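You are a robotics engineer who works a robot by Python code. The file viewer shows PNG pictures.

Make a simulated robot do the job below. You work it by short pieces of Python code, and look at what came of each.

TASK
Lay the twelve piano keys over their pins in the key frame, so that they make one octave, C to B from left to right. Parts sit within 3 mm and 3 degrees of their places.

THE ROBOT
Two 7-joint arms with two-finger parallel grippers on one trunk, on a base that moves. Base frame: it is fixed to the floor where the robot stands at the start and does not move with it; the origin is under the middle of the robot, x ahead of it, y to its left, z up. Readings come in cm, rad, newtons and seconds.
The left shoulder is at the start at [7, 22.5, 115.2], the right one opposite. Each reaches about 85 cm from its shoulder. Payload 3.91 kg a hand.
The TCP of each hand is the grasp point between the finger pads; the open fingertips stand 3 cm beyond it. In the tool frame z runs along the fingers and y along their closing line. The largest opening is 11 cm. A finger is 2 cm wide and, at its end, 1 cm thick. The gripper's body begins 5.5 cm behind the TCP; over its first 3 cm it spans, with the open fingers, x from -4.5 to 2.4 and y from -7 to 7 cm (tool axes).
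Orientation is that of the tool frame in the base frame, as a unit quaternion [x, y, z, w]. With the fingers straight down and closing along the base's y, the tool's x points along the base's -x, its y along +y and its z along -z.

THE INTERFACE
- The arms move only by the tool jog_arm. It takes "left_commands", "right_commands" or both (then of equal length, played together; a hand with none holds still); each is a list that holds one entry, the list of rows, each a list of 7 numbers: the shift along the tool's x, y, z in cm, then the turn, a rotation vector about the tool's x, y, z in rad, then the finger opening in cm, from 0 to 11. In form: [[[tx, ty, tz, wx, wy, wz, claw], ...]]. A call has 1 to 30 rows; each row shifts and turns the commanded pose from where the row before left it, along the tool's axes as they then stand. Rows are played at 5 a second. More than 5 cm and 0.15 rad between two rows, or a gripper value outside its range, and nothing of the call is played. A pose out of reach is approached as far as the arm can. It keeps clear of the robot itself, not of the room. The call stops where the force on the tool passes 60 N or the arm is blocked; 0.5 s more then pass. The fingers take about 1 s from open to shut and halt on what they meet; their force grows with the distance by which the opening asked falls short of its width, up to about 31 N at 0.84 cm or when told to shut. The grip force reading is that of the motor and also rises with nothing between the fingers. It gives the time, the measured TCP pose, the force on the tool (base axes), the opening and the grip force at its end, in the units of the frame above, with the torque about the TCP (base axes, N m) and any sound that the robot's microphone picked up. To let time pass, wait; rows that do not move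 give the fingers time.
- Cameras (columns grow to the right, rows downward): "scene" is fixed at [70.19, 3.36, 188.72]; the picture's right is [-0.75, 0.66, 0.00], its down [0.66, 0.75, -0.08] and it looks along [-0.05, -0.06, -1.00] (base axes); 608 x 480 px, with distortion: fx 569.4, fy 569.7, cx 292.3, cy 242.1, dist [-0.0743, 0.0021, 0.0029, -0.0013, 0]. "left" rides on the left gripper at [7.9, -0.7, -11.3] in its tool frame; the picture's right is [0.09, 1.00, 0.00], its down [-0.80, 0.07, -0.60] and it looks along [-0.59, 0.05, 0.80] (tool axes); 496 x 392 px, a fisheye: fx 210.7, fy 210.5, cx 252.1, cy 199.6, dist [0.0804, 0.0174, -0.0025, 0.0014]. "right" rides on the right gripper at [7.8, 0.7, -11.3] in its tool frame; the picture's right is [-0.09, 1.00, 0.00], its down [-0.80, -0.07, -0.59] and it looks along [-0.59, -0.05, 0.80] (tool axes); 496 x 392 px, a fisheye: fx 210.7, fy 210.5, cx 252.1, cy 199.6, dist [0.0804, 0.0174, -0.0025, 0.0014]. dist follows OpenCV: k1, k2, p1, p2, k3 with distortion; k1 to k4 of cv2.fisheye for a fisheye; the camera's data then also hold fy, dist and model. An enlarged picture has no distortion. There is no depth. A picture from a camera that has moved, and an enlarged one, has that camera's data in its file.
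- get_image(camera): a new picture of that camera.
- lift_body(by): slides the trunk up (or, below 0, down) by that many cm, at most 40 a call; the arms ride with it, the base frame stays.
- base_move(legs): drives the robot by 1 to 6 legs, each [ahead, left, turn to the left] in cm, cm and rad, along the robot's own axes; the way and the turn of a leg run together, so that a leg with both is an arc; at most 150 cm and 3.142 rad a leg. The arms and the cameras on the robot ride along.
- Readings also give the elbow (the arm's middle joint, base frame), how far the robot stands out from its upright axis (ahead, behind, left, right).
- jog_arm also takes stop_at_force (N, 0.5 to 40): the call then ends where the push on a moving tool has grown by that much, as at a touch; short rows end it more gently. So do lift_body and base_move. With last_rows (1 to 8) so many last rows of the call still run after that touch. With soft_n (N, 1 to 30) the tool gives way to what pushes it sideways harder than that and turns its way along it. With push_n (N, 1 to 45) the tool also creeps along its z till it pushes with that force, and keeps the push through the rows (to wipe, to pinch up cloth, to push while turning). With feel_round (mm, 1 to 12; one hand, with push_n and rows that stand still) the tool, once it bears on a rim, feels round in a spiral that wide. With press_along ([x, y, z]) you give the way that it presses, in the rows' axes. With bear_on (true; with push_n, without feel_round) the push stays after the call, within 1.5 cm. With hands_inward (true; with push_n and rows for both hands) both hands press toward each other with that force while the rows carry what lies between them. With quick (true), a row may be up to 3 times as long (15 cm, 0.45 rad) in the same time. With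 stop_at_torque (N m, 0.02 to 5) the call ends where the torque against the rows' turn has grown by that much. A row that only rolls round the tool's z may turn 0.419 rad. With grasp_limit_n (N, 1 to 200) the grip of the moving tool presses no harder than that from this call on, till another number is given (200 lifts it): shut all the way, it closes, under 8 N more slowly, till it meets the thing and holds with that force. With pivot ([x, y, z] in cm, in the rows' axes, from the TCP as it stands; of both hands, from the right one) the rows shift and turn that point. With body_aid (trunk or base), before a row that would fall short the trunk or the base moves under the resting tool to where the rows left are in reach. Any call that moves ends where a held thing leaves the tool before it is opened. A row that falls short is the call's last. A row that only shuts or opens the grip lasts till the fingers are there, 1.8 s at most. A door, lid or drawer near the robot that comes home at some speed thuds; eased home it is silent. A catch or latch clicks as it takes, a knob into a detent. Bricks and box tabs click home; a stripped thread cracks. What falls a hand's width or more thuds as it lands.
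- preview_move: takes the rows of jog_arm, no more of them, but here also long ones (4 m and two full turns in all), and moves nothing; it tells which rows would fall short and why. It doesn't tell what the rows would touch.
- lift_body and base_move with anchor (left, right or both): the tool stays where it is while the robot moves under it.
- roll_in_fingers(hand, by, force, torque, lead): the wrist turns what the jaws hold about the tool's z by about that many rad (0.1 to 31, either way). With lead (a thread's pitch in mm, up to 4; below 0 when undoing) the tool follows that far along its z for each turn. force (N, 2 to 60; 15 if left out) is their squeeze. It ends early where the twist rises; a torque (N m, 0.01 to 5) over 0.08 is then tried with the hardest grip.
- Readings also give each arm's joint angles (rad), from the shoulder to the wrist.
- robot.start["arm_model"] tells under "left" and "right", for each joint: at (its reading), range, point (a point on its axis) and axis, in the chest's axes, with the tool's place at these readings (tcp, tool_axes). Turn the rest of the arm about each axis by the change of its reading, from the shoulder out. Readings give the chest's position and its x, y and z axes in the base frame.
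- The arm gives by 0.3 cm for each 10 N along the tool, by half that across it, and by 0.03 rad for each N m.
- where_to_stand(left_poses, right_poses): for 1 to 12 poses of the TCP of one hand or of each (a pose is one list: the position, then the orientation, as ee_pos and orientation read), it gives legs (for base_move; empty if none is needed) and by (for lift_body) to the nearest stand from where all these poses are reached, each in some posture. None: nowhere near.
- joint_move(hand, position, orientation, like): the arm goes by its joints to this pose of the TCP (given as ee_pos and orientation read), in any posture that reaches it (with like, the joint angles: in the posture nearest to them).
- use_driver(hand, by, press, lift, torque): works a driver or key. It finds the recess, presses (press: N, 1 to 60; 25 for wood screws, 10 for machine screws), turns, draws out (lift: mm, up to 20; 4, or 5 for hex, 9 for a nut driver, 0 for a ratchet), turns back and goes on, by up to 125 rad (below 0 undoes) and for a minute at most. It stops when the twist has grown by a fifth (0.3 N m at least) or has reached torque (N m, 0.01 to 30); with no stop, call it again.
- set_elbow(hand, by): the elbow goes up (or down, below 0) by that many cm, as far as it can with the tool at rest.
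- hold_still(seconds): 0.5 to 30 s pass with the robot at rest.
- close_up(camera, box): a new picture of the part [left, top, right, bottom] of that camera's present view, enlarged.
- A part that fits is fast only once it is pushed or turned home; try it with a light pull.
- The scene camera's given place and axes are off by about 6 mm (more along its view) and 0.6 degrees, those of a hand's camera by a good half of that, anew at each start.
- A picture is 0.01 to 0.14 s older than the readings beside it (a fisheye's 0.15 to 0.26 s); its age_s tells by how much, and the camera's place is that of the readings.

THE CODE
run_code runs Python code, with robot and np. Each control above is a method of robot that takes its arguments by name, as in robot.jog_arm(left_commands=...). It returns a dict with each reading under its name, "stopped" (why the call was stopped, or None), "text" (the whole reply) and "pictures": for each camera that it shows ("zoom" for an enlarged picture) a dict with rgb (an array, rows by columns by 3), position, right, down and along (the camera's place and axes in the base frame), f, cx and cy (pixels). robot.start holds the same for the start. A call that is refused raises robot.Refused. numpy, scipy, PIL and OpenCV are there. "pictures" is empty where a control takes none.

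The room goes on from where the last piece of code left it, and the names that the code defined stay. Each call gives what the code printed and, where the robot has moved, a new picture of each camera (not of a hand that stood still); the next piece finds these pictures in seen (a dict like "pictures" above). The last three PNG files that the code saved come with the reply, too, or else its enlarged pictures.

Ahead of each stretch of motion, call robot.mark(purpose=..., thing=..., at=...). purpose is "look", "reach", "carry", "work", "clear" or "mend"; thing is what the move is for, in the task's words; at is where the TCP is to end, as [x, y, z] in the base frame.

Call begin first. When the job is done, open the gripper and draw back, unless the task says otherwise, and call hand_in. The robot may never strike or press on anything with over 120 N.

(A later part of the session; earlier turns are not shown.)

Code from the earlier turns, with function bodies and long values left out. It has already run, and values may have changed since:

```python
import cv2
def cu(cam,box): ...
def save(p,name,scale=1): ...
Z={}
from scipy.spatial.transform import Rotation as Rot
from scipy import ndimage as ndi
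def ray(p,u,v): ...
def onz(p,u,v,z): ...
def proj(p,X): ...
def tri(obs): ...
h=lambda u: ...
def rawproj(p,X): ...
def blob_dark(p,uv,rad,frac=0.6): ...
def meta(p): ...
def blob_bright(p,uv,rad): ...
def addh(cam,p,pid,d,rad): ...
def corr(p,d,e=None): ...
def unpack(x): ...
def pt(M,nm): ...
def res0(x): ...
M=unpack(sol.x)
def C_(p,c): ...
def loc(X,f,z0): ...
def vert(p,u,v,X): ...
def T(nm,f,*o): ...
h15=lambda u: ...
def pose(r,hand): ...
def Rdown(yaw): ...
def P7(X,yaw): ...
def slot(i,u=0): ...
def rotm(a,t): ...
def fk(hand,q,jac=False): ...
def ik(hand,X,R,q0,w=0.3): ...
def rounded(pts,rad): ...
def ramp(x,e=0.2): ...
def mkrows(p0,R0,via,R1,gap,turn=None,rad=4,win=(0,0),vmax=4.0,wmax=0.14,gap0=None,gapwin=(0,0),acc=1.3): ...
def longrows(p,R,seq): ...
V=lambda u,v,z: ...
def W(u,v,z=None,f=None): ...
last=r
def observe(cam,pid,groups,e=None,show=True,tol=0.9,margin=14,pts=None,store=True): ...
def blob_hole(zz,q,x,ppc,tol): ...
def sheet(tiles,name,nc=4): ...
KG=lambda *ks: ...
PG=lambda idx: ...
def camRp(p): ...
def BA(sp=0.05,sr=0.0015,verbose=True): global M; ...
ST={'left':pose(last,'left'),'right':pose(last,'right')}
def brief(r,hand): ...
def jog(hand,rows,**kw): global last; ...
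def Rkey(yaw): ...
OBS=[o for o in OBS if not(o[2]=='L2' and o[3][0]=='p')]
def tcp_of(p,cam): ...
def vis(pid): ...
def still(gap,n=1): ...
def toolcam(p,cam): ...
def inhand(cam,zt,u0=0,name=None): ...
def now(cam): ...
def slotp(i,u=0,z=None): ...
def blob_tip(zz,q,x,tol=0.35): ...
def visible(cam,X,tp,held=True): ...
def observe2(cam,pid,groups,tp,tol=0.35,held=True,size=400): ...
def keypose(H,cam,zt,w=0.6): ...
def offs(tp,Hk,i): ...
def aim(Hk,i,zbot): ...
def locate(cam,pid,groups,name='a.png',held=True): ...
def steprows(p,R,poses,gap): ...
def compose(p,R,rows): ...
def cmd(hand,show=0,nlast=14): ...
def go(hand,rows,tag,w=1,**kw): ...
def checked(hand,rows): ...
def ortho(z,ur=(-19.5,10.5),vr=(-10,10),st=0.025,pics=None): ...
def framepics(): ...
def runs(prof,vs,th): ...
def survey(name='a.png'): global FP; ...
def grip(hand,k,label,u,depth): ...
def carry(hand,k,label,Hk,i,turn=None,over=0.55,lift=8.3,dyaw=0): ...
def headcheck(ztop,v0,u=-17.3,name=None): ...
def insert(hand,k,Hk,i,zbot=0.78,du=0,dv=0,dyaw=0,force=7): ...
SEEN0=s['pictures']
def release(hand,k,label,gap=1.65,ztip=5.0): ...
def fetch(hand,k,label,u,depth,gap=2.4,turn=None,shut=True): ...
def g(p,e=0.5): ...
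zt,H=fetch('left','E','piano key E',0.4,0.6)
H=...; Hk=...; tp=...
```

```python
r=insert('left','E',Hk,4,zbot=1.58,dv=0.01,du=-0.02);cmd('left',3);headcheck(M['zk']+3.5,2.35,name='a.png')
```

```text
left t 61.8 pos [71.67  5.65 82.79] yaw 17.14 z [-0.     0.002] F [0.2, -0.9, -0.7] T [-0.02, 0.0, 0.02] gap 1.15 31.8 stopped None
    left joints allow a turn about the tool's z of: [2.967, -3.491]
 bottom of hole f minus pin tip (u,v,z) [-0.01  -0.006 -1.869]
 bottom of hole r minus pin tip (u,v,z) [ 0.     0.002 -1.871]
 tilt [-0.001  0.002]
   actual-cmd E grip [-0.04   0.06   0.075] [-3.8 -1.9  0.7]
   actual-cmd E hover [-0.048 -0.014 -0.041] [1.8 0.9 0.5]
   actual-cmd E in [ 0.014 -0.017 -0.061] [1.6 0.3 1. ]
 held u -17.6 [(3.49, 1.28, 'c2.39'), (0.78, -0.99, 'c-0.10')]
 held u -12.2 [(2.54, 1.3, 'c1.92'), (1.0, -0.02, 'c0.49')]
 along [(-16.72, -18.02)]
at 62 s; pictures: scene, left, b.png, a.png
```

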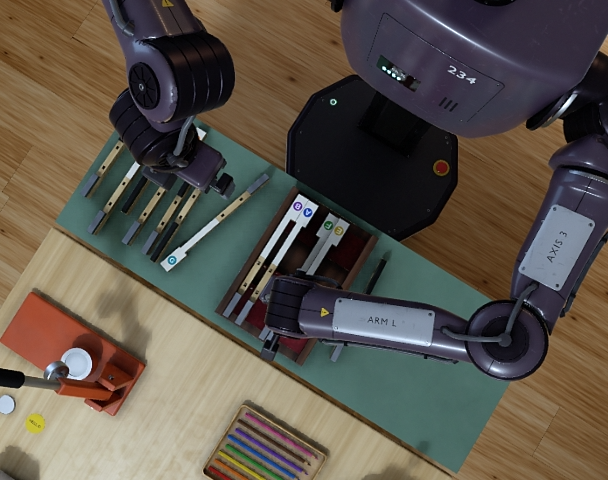

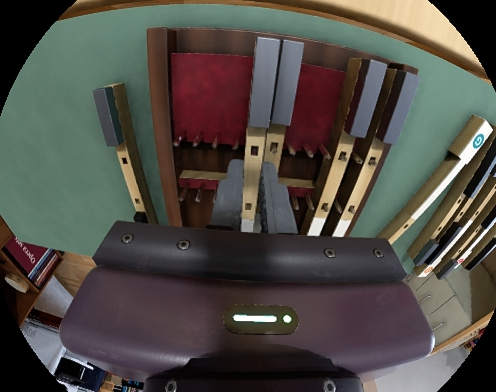

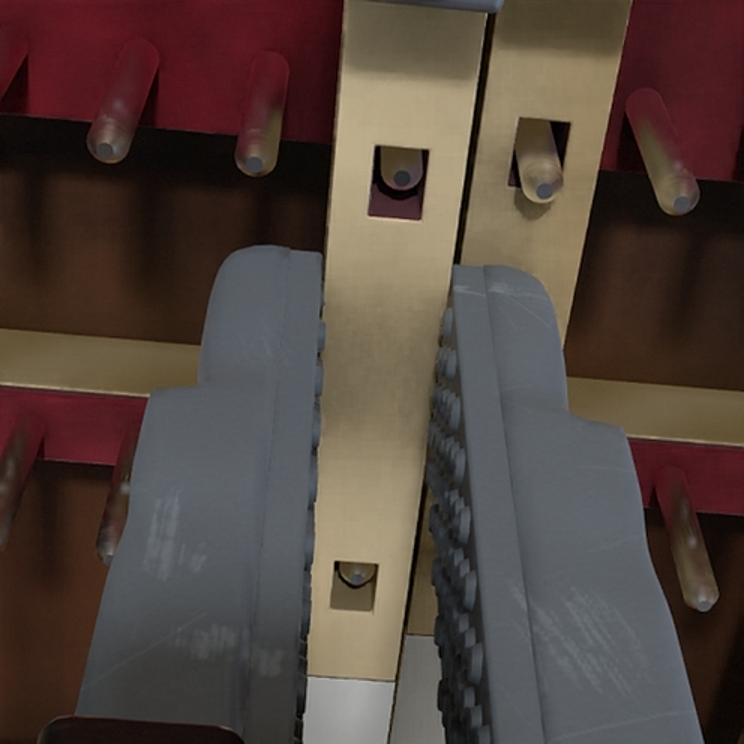

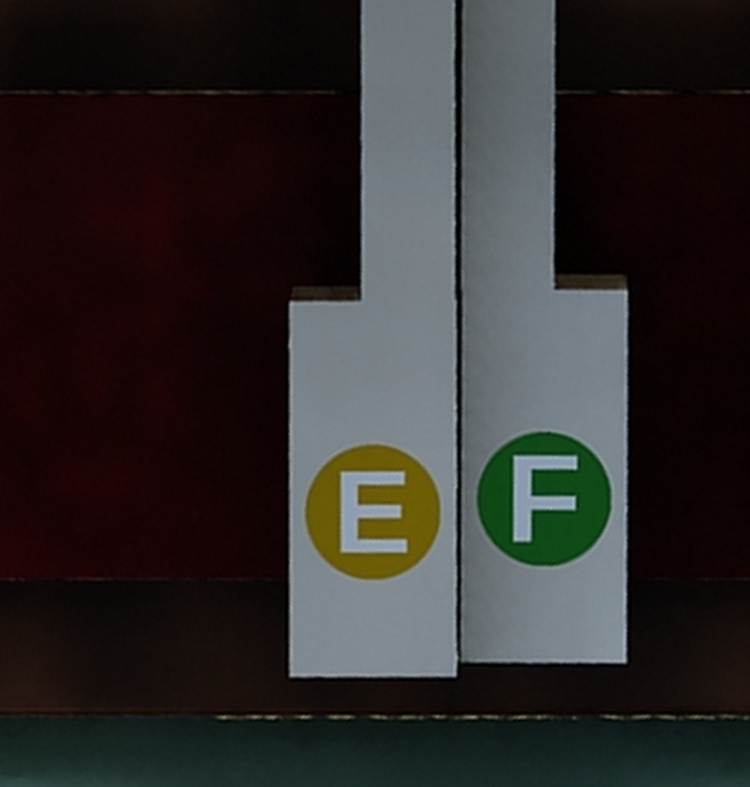

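```python
def inhand(cam,zt,u0=0,name=None):
    raw=toolcam(SEEN0[cam],cam);X=np.array([[u0-2.45,0,zt],[u0+2.45,0,zt]]);uv=rawproj(raw,X);c=uv.mean(0);w=abs(uv[0,1]-uv[1,1])/2+(16 if u0<2 else 24)
    zz=cu(cam,[c[0]-w,max(0,c[1]-w),c[0]+w,c[1]+w]);q=toolcam(zz,cam);out=[];im=g(zz,0.8);Z['inhand']=zz
    for x in X:
        r_=blob_hole(zz,q,x,None,0.7)
        if r_ is None: out.append(None);continue
        out.append(onz(q,*r_[0],zt));cv2.drawMarker(im,tuple(np.round(r_[0]).astype(int)),(255,0,0),cv2.MARKER_CROSS,5);print(' hole in tool',out[-1],'area %.2f'%r_[1],end='')
    if all(o is not None for o in out): print(' spacing %.3f'%np.linalg.norm(out[0]-out[1]))
    if name: save(im,name,1.5)
    return out
release('left','E','piano key E')
zt,H=fetch('left','k1','black piano key (A sharp)',-4.9,-0.28,gap=2.2)
Z['ih0']=Z['inhand'];Z['w0']=cu('left',[190,0,330,235]);save(g(Z['w0'],0.7),'a.png',2)
survey('c.png')
```

```text
left t 63.6 pos [71.63  5.61 84.86] yaw 17.14 z [-0.002  0.002] F [0.1, -0.6, -0.1] T [-0.02, 0.02, 0.02] gap 1.64 0.0 stopped None
    left joints allow a turn about the tool's z of: [2.967, -3.491]
left t 67.0 pos [60.   14.5  80.26] yaw 20.51 z [-0.001  0.004] F [0.8, 0.4, 0.3] T [0.03, -0.02, -0.01] gap 1.0 31.0 stopped None
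    left joints allow a turn about the tool's z of: [2.967, -3.491]
  rows 13 aim [59.938 14.389 80.286]
 hole in tool [2.366 0.011 3.169] area 0.85 hole in tool [7.198 0.023 3.169] area 0.97 spacing 4.832
u -17.3 [(3.48, 1.27, 'c2.38'), (1.21, -1.0, 'c0.10'), (-3.53, -5.74, 'c-4.63'), (-5.82, -8.04, 'c-6.93')]
u -12.2 [(2.52, 1.28, 'c1.90'), (1.21, -0.03, 'c0.59'), (-4.19, -5.42, 'c-4.80'), (-6.83, -8.07, 'c-7.45')]
u -4.5 [(2.5, 1.26, 'c1.88'), (1.18, -0.06, 'c0.56'), (-4.2, -5.42, 'c-4.81'), (-6.86, -8.1, 'c-7.48')]
weights [(2.42, 1.27, 'c1.84'), (1.08, -0.09, 'c0.50'), (-4.25, -5.4, 'c-4.83'), (-6.97, -8.13, 'c-7.55')]
at 67 s; pictures: scene, left, b.png, a.png, c.png
```

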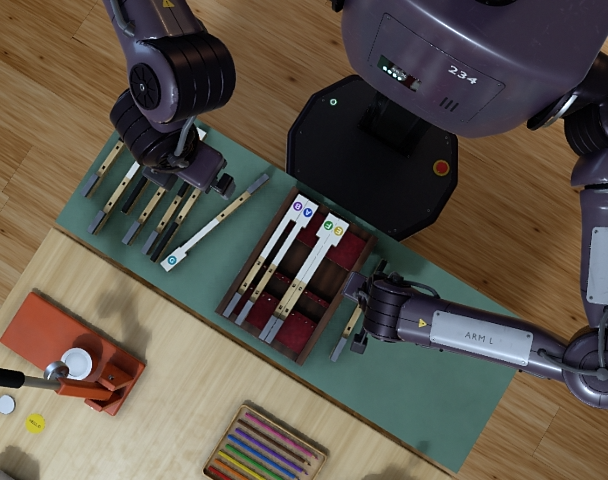

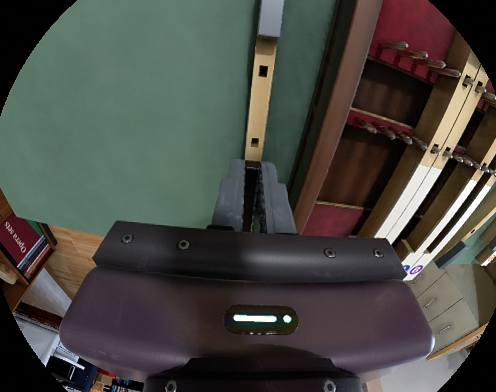

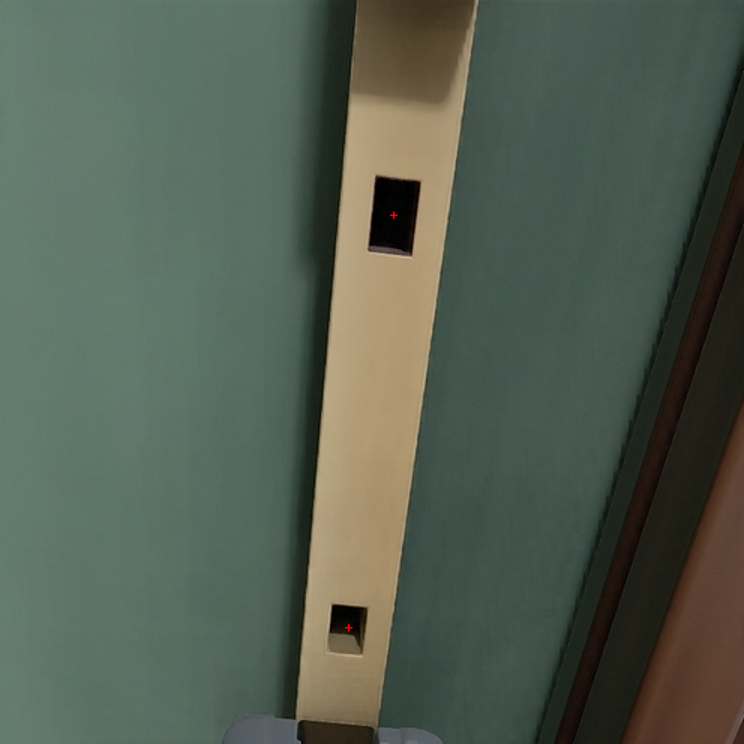

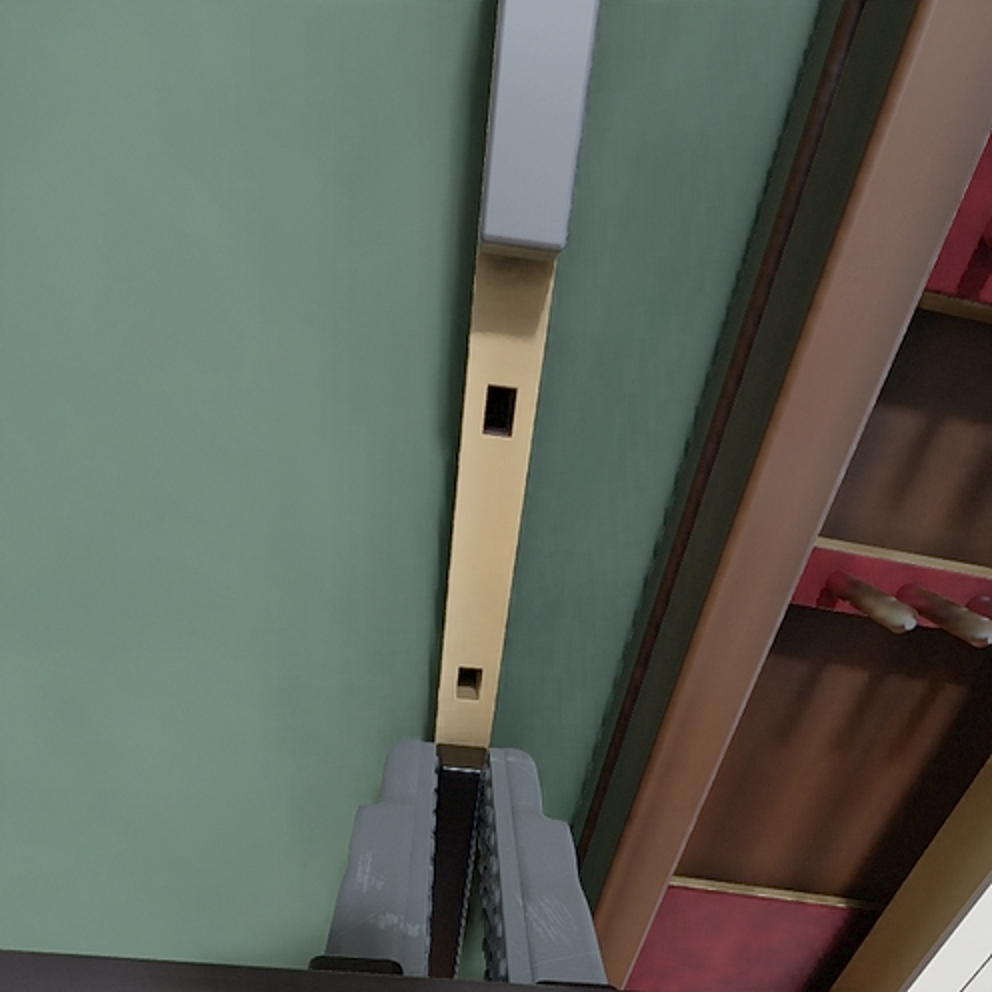

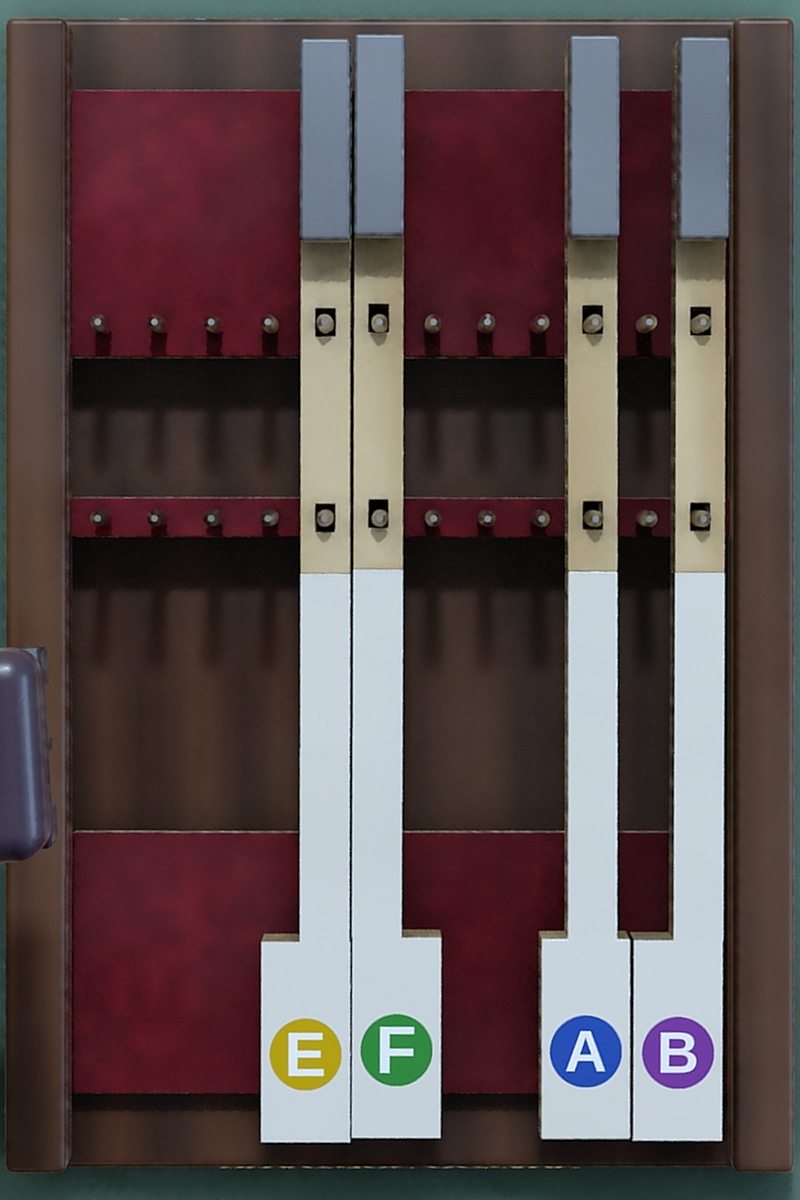

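```python
def rectify(zz,cam,zt,xr,yr=(-1.2,1.2),st=0.01):
    q=toolcam(zz,cam);xs=np.arange(*xr,st);ys=np.arange(*yr,st);Y,X=np.meshgrid(ys,xs)
    uv=proj(q,np.stack([X,Y,np.full_like(X,zt)],-1)).astype(np.float32)
    return cv2.remap(zz['rgb'].astype(np.float32),uv[...,0],uv[...,1],cv2.INTER_CUBIC),xs,ys
def edge(prof,t,c,w):
    d=np.linalg.norm(ndi.gaussian_filter1d(prof,1.5,axis=0,order=1),axis=-1);m=abs(t-c)<w;d=d*m;i=d.argmax();k=slice(max(i-3,0),i+4);ww=np.clip(d[k]-0.5*d[i],0,None)
    return (t[k]*ww).sum()/ww.sum()
def holebox(zz,cam,zt,Hx):
    out=[]
    for x in Hx:
        im,xs,ys=rectify(zz,cam,zt,(x[0]-0.9,x[0]+0.9));pr=im[:,abs(ys-x[1])<0.15].mean(1)
        x1=edge(pr,xs,x[0]+0.34,0.15);x0=edge(pr,xs,x1-0.70,0.07);pr=im[abs(xs-x1+0.15)<0.08].mean(0)
        y0=edge(pr,ys,x[1]-0.27,0.08);y1=edge(pr,ys,x[1]+0.27,0.08);pr=im.mean(0);s0=edge(pr,ys,x[1]-0.61,0.1);s1=edge(pr,ys,x[1]+0.61,0.1)
        print('  hole x %.3f..%.3f (len %.3f) y c %.3f w %.3f | shaft c %.3f w %.3f'%(x0,x1,x1-x0,(y0+y1)/2,y1-y0,(s0+s1)/2,s1-s0));out.append(np.array([(x0+x1)/2,(y0+y1)/2,zt]))
    print('  spacing %.3f'%(out[1][0]-out[0][0]));return out
H0=holebox(Z['ih0'],'left',zt,H);Hk=keypose(H0,'left',zt);print(Hk)
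p,R=cmd('left')
robot.mark(purpose='carry',thing='black piano key (A sharp)',at=aim(Hk,10,M['zk']+0.85)[0].tolist())
go('left',mkrows(p,R,[p+[0,0,2.5]],R,0,vmax=1.5,acc=0.8),'k1 lift',0.5)
H=inhand('left',zt,4.9,name='b.png');H1=holebox(Z['inhand'],'left',zt,H0)
Z['w1']=cu('left',[190,0,330,235]);save(np.hstack([g(Z['w0'],0.7)[:,150:350],g(Z['w1'],0.7)[:,150:350]]),'a.png',2)
```

```text
hole x 1.975..2.676 (len 0.701) y c 0.005 w 0.506 | shaft c -0.001 w 1.229
  hole x 6.830..7.543 (len 0.713) y c 0.025 w 0.512 | shaft c 0.019 w 1.229
  spacing 4.861
[array([2.301, 0.008, 3.232]), array([7.184, 0.029, 3.232])]
left t 69.0 pos [60.04 14.4  82.73] yaw 20.51 z [-0.001  0.004] F [-0.7, -0.1, -0.8] T [0.0, 0.06, 0.01] gap 1.0 31.2 stopped None
    left joints allow a turn about the tool's z of: [2.967, -3.316]
 hole in tool [2.35  0.008 3.169] area 0.90 hole in tool [7.198 0.018 3.169] area 0.97 spacing 4.849
  hole x 1.974..2.676 (len 0.701) y c 0.004 w 0.507 | shaft c -0.001 w 1.230
  hole x 6.830..7.547 (len 0.717) y c 0.020 w 0.511 | shaft c 0.014 w 1.231
  spacing 4.864
at 69 s; pictures: scene, left, b.png, a.png
```

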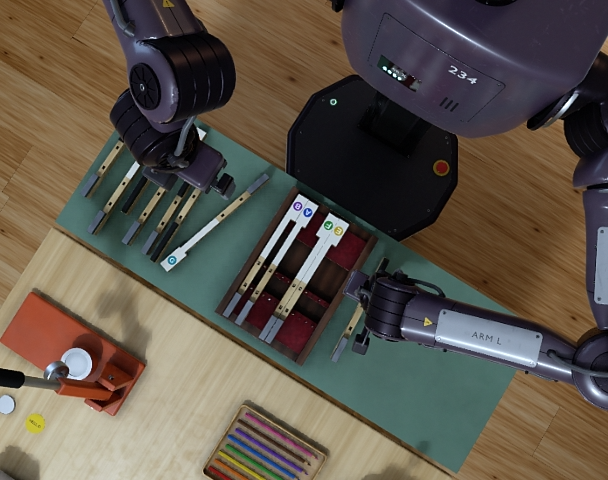

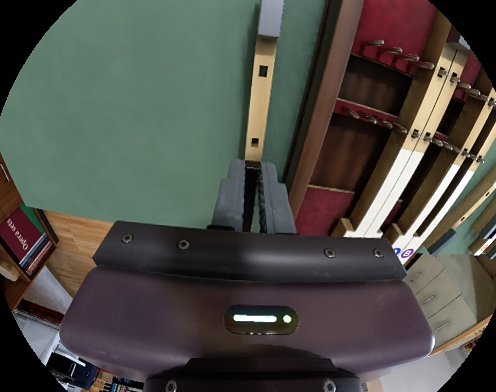

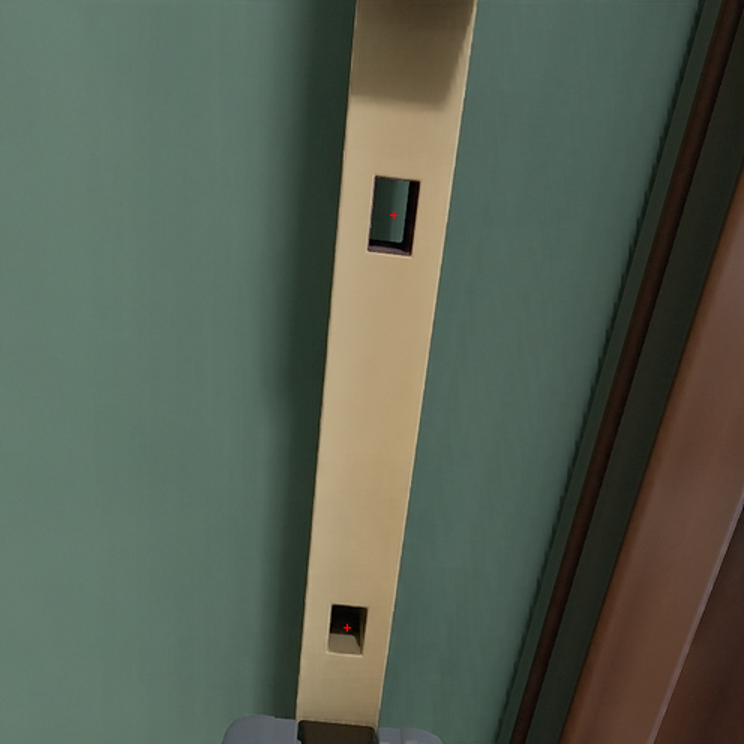

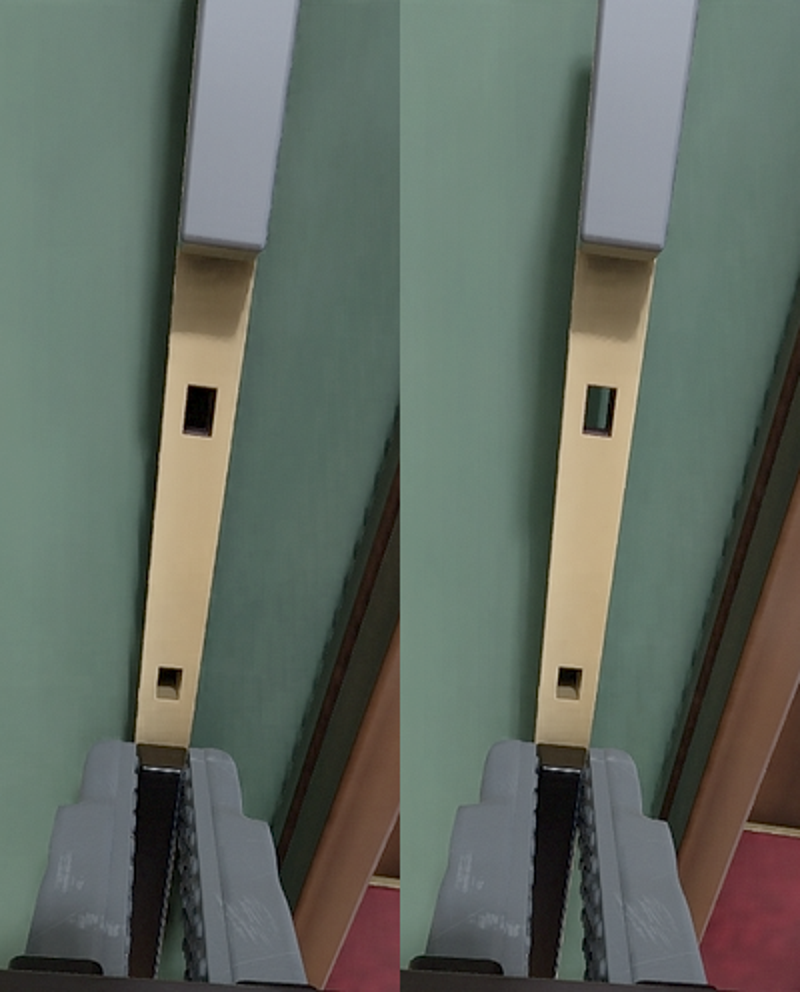

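```python
def aim(Hk,i,zbot):
    d=Hk[1]-Hk[0];R=Rkey(M['fr'][2])*Rot.from_euler('z',-0.8*np.arctan2(d[1],d[0]));mid=(Hk[0]+Hk[1])/2+[0,0,1.9]
    return slotp(i,0,zbot)-R.apply(mid),R
def carry(hand,k,label,Hk,i,turn=None,over=0.7,lift=8.3,w0=4.3):
    p,R=cmd(hand);tg,Rt=aim(Hk,i,M['zp']+over);zc=p[2]+lift
    rows=mkrows(p,R,[[p[0],p[1],zc],[tg[0],tg[1],zc],tg],Rt,0,turn=turn,rad=[(3.5,5),(5,2.3)],win=(w0,0.8),wmax=0.145,vmax=3.2,acc=0.9)
    robot.mark(purpose='carry',thing=label,at=aim(Hk,i,M['zk']+0.85)[0].tolist())
    go(hand,checked(hand,rows),k+' hover',0.5);print('  rows',len(rows),'aim',tg)
Hk=keypose(H1,'left',zt)
carry('left','k1','black piano key (A sharp)',Hk,10,over=1.15,lift=6.2,w0=1.5)
H=inhand('left',zt,4.9,name='b.png');H1=holebox(Z['inhand'],'left',zt,H0);Hk=keypose(H1,'left',zt)
tp=locate('left','L9',[PG(range(0,4)),PG([6,7,8]),KG('G'),KG('k2'),KG('k3')]);offs(tp,Hk,10);offs(cmd('left',4),Hk,10)
zz=Z['inhand'];im,xs,ys=rectify(zz,'left',tp[0][2]-M['zp'],(1,9),(-3,3));save(g(np.clip(im[::-1],0,255),0.7),'c.png')
```

```text
left t 72.2 pos [69.2  -3.72 86.6 ] yaw 17.25 z [0.003 0.005] F [0.3, 0.1, -1.0] T [-0.02, 0.06, 0.03] gap 1.0 30.8 stopped None
    left joints allow a turn about the tool's z of: [3.142, -3.142]
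  rows 12 aim [69.083 -3.591 86.708]
 hole in tool [2.349 0.004 3.169] area 0.90 hole in tool [7.197 0.011 3.169] area 0.97 spacing 4.848
  hole x 1.974..2.677 (len 0.702) y c 0.001 w 0.506 | shaft c -0.007 w 1.229
  hole x 6.829..7.542 (len 0.713) y c 0.012 w 0.509 | shaft c 0.007 w 1.232
  spacing 4.860
  L9 20 rms 0.024 read [69.2  -3.72 86.6 ] cam [69.094 -3.732 86.658] vis [69.137 -3.754 86.676]
 bottom of hole f minus pin tip (u,v,z) [ 0.028 -0.142  1.12 ]
 bottom of hole r minus pin tip (u,v,z) [ 0.013 -0.135  1.135]
 tilt [0.001 0.006]
   actual-cmd E up [-0.04  -0.079 -0.104] [2.  2.  1.9]
   actual-cmd k1 grip [ 0.095  0.065 -0.057] [ 2.9 -0.7 -2.2]
   actual-cmd k1 lift [ 0.045 -0.077 -0.064] [ 2.2  1.5 -2.5]
   actual-cmd k1 hover [ 0.019 -0.142 -0.068] [ 3.1 -2.6  2.2]
 bottom of hole f minus pin tip (u,v,z) [ 0.012 -0.006  1.134]
 bottom of hole r minus pin tip (u,v,z) [-0.003 -0.005  1.135]
 tilt [0. 0.]
at 72 s; pictures: scene, left, b.png, a.png, c.png
```

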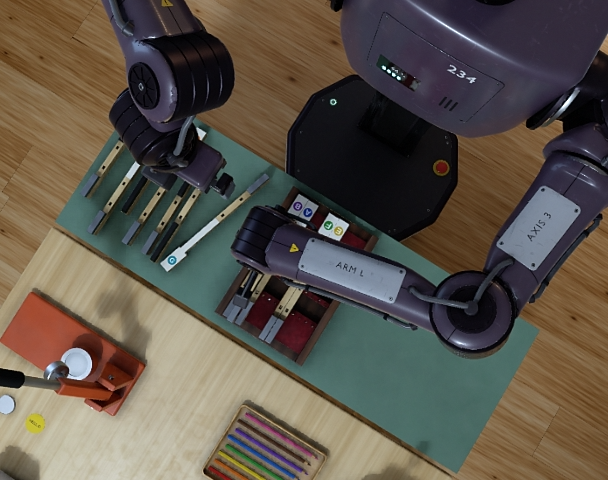

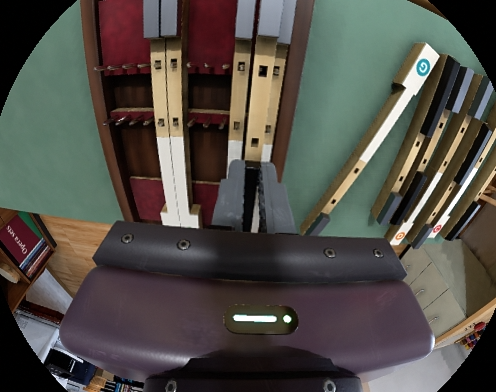

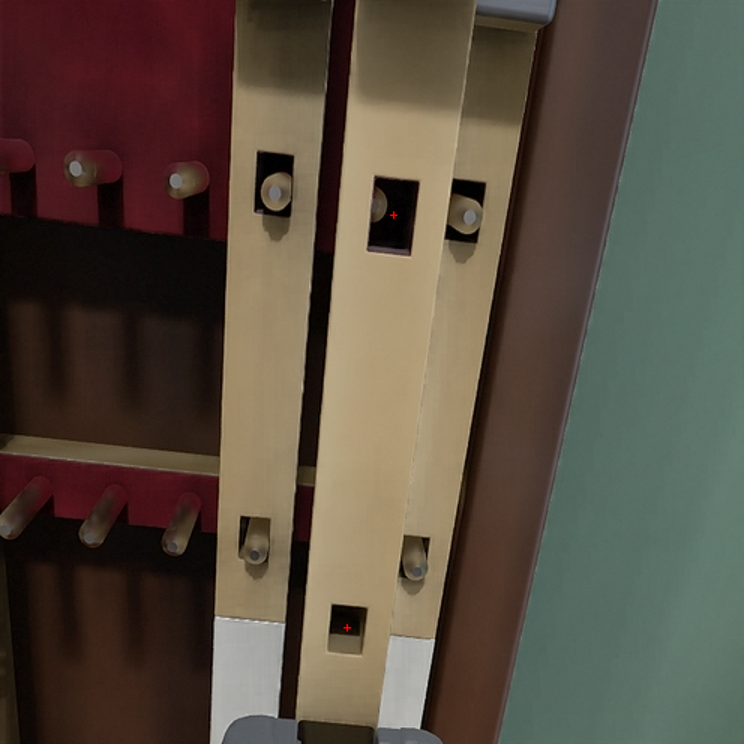

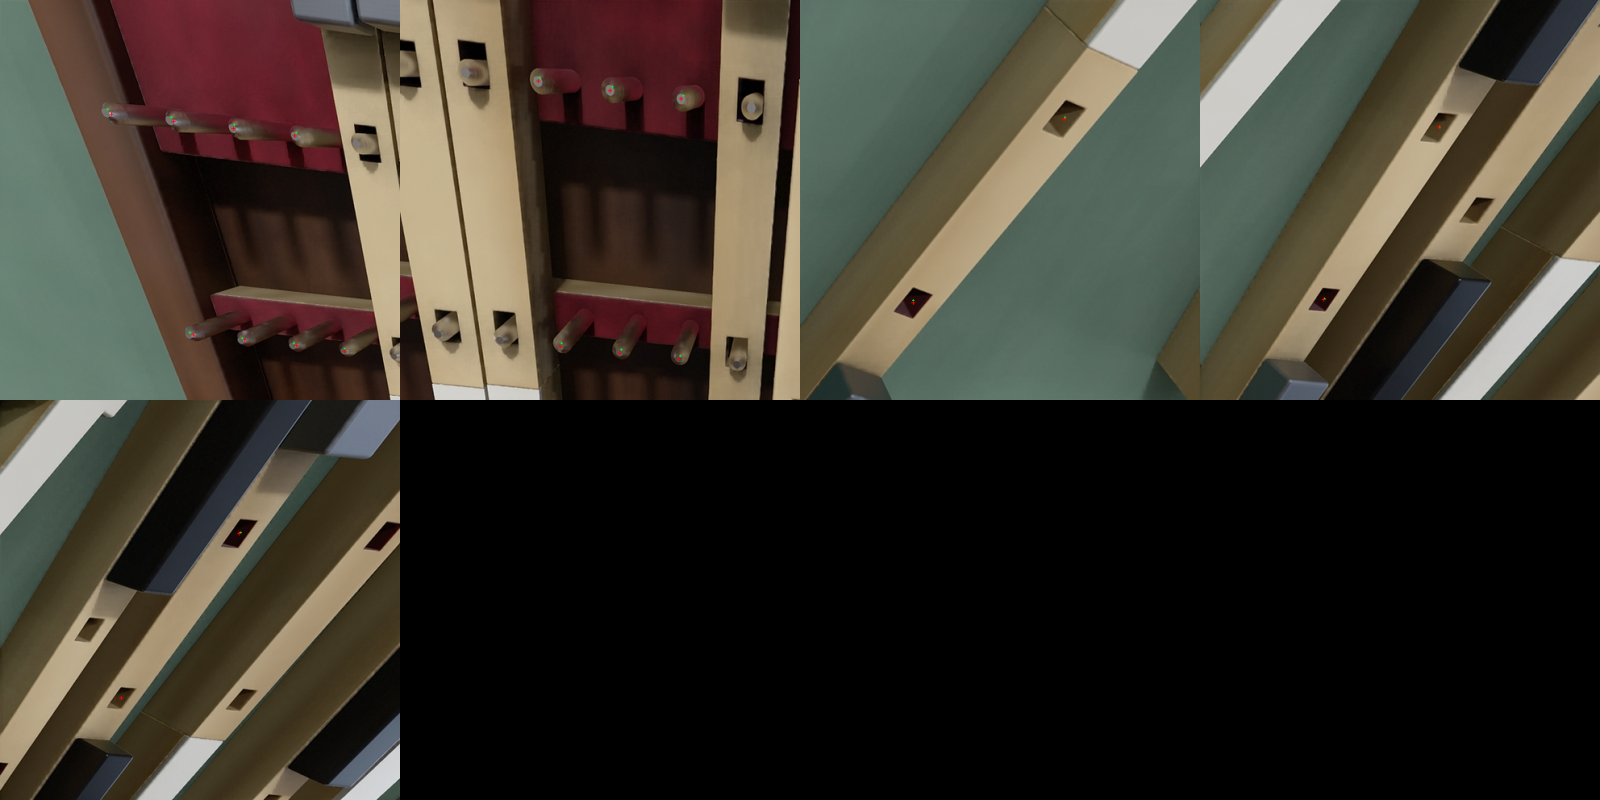

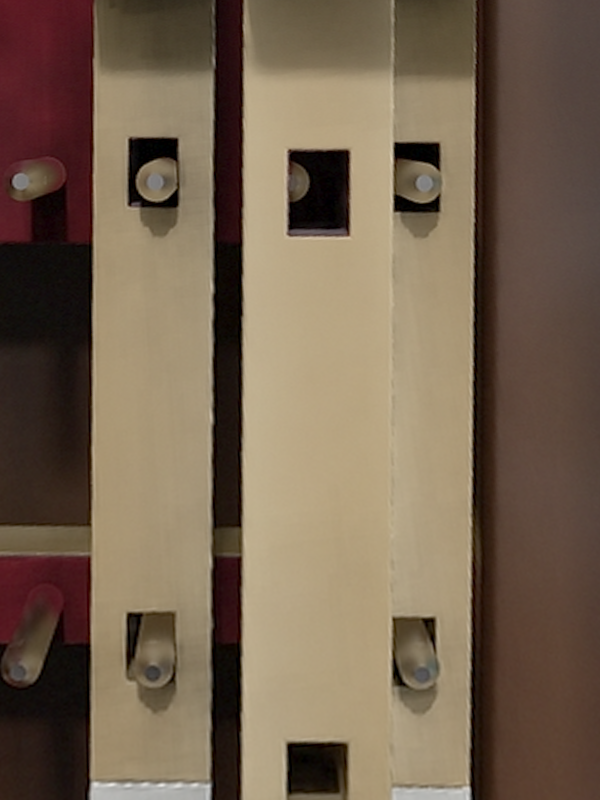

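```python
def target(Hk,i,zb,du=0,dv=0,dyaw=0):
    tg,Rt=aim(Hk,i,zb);c=slotp(i,0,tg[2]);Rz=Rot.from_euler('z',dyaw)
    return c+Rz.apply(tg-c)+Rot.from_euler('z',M['fr'][2]).apply([du,dv,0]),Rz*Rt
def lower(hand,k,Hk,i,zb,fr,force=6,**kw):
    p,R=cmd(hand);tg,Rt=target(Hk,i,zb,**kw);ds=np.array(fr)/fr[-1]*(p[2]-tg[2])
    return go(hand,steprows(p,R,[(np.array([tg[0],tg[1],p[2]-d]),Rt) for d in ds],0),k,stop_at_force=force)
def blackcheck(hand,i,pid,groups,name='c.png'):
    global Hk,tp
    inhand(hand,zt,4.9);H1=holebox(Z['inhand'],hand,zt,H0);Hk=keypose(H1,hand,zt)
    tp=locate(hand,pid,groups,held=False);offs(tp,Hk,i);cmd(hand,2)
    im,xs,ys=rectify(Z['inhand'],hand,tp[0][2]-M['zp'],(1,9),(-3,3));save(g(np.clip(im[::-1],0,255),0.7),name)
lower('left','k1 low',Hk,10,M['zp']+0.2,[0.1,0.3,0.6,0.85,0.95],dv=0.02,dyaw=-0.003)
blackcheck('left',10,'L10',[PG(range(0,4)),PG([6,7,8]),PG([9,11]),KG('G'),KG('k2'),KG('k3')])
```

```text
left t 73.5 pos [69.11 -3.58 85.71] yaw 17.25 z [0.003 0.005] F [0.3, 0.1, -1.4] T [0.02, 0.05, 0.02] gap 1.0 31.3 stopped None
    left joints allow a turn about the tool's z of: [2.967, -3.142]
 hole in tool [2.353 0.004 3.169] area 0.90 hole in tool [7.199 0.011 3.169] area 0.97 spacing 4.847
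  hole x 1.976..2.679 (len 0.703) y c 0.002 w 0.505 | shaft c -0.008 w 1.224
  hole x 6.832..7.543 (len 0.711) y c 0.012 w 0.509 | shaft c 0.006 w 1.230
  spacing 4.860
  L10 24 rms 0.045 read [69.11 -3.58 85.71] cam [69.083 -3.555 85.726] vis [69.064 -3.544 85.867]
 bottom of hole f minus pin tip (u,v,z) [0.025 0.081 0.334]
 bottom of hole r minus pin tip (u,v,z) [0.009 0.09  0.354]
 tilt [0.002 0.006]
   actual-cmd k1 hover [ 0.013 -0.139 -0.067] [ 3.  -2.1  1.7]
   actual-cmd k1 low [ 0.015 -0.017 -0.044] [ 2.9 -3.1  5. ]
at 74 s; pictures: scene, left, a.png, c.png
```

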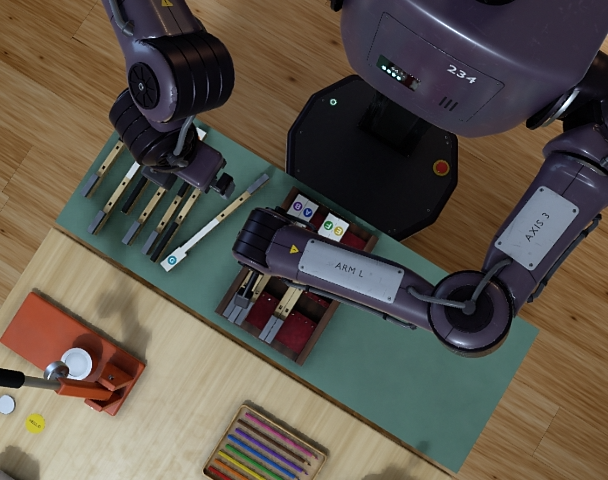

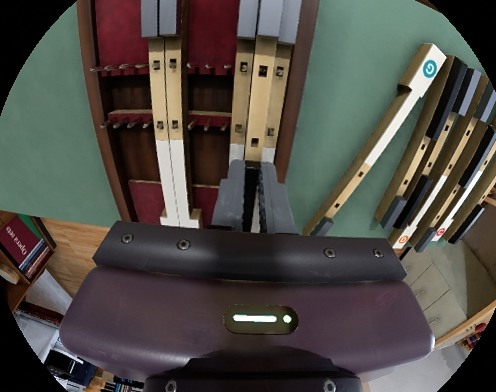

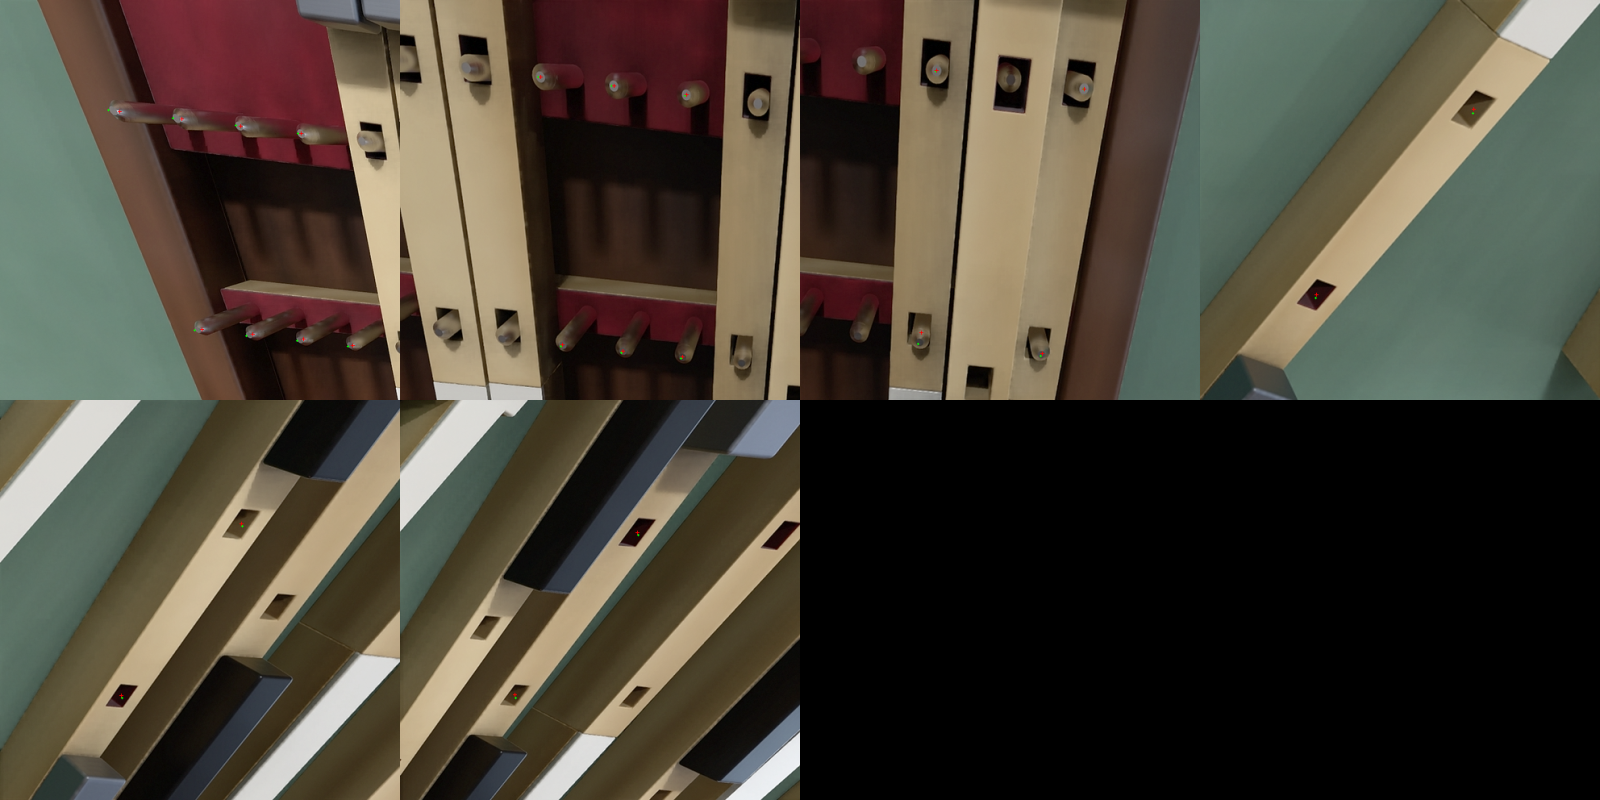

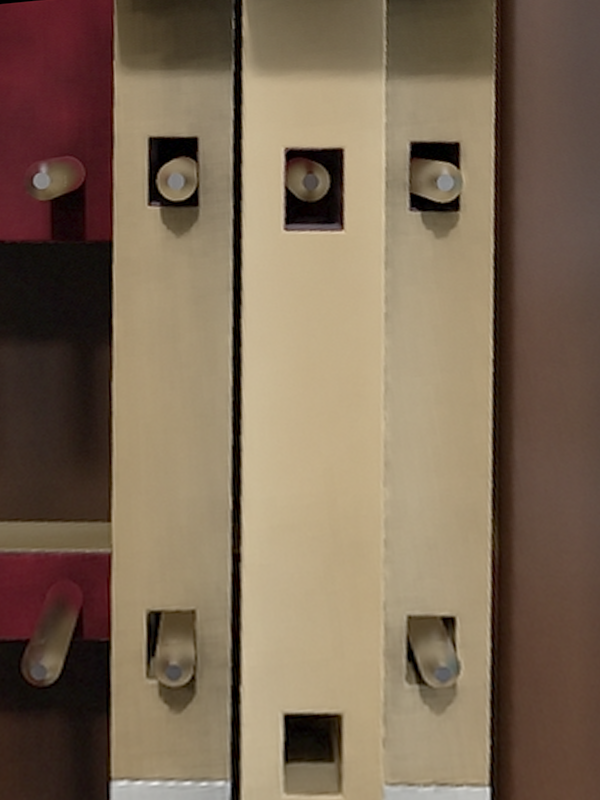

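```python
OBS[:]=[o for o in OBS if not(o[2]=='L10' and o[3] in('pf9','pr0','pf0'))]
r=lower('left','k1 in',Hk,10,M['zk']+0.88,[0.1,0.3,0.55,0.8,1.1,1.5,1.95,2.35,2.6,2.7],dv=-0.03,dyaw=-0.007)
inhand('left',zt,4.9,name='b.png');H1=holebox(Z['inhand'],'left',zt,H0);offs(now('left'),Hk,10)
```

```text
left t 75.8 pos [69.16 -3.62 83.02] yaw 16.79 z [0.001 0.006] F [-0.7, 0.8, 0.3] T [0.06, 0.05, 0.04] gap 1.0 31.6 stopped None
    left joints allow a turn about the tool's z of: [2.618, -3.316]
 hole in tool [2.266 0.01  3.169] area 1.13 hole in tool [7.151 0.01  3.169] area 1.11 spacing 4.885
  hole x 1.973..2.684 (len 0.711) y c -0.001 w 0.508 | shaft c 0.040 w 1.315
  hole x 6.913..7.550 (len 0.637) y c 0.010 w 0.513 | shaft c 0.042 w 1.300
  spacing 4.903
 bottom of hole f minus pin tip (u,v,z) [ 0.079 -0.033 -2.483]
 bottom of hole r minus pin tip (u,v,z) [ 0.063 -0.071 -2.475]
 tilt [0.    0.006]
at 76 s; pictures: scene, left, b.png
```

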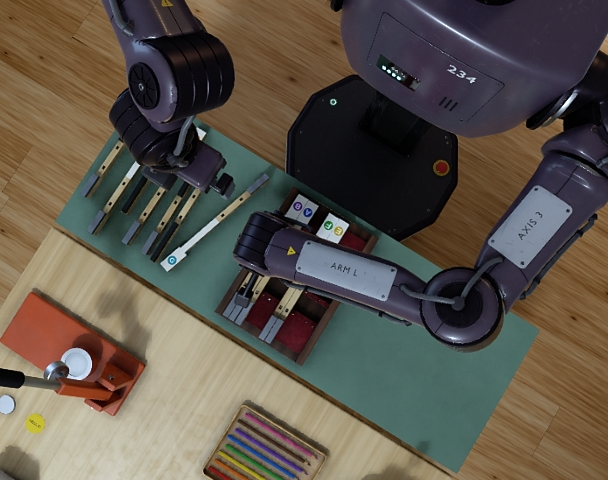

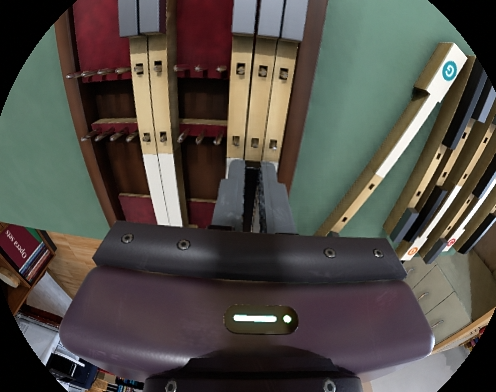

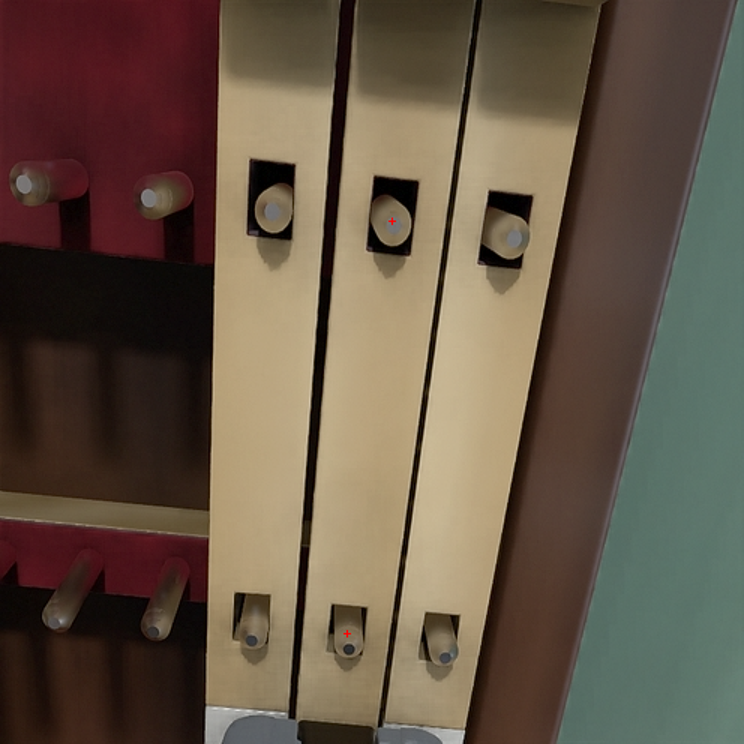

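```python
p,R=cmd('left');tg=W(-7,30,96)
rows=still(1.8,2)+mkrows(p,R,[p+[0,0,9],tg],R,6,rad=[(6.5,10)],gap0=1.8,gapwin=(8,4),vmax=4,acc=1.1)
robot.mark(purpose='clear',thing='black piano key (A sharp)',at=tg.tolist())
go('left',checked('left',rows),'park',0.5)
survey('c.png')
kG=M['key']['G'];p,R=cmd('right');tg=W(0,0,M['zk']+M['tz']+2.0,kG)
rows=mkrows(p,R,[tg+[0,0,10],tg],Rkey(kG[2]),2.4,rad=9,gap0=11,gapwin=(0,12),win=(0,3),acc=1.0)
robot.mark(purpose='reach',thing='piano key G',at=W(0,0,M['zk']+M['tz']-0.9,kG).tolist())
go('right',checked('right',rows),'G pre',0.5);print(tg)
o,t=observe2('right','R2',[KG('G'),KG('k2'),KG('k3'),KG('D'),KG('k4')],ST['right'],held=False);sheet(t,'a.png');print([x[3] for x in o])
Z['FR3']=cu('right',[210,140,290,220]);save(g(Z['FR3']),'b.png',2)
```

```text
left t 80.6 pos [56.31 30.41 95.99] yaw 16.55 z [-0.002 -0.   ] F [0.0, 1.0, -0.3] T [-0.01, 0.0, 0.02] gap 5.91 0.2 stopped None
    left joints allow a turn about the tool's z of: [2.269, -3.665]
u -17.3 [(3.49, 1.27, 'c2.38'), (1.21, -1.0, 'c0.10'), (-3.53, -5.74, 'c-4.63'), (-5.82, -8.04, 'c-6.93')]
u -12.2 [(2.52, 1.28, 'c1.90'), (1.21, -0.03, 'c0.59'), (-4.19, -5.4, 'c-4.79'), (-6.84, -8.07, 'c-7.46')]
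u -4.5 [(2.5, 1.26, 'c1.88'), (1.18, -0.06, 'c0.56'), (-4.2, -5.4, 'c-4.80'), (-6.87, -8.1, 'c-7.48')]
weights [(2.42, 1.27, 'c1.84'), (1.08, -0.09, 'c0.50'), (-4.24, -5.4, 'c-4.82'), (-5.7, -6.85, 'c-6.28'), (-6.97, -8.13, 'c-7.55')]
right t 84.4 pos [ 68.32 -16.27  82.19] yaw -179.89 z [0.004 0.   ] F [1.2, 0.7, 0.4] T [-0.02, 0.0, 0.01] gap 2.37 0.1 stopped None
    right joints allow a turn about the tool's z of: [0.0, -6.109]
[ 68.48  -16.314  81.99 ]
['Gf', 'Gr', 'k2r', 'k4r']
at 84 s; pictures: scene, right, left, c.png, a.png, b.png
```

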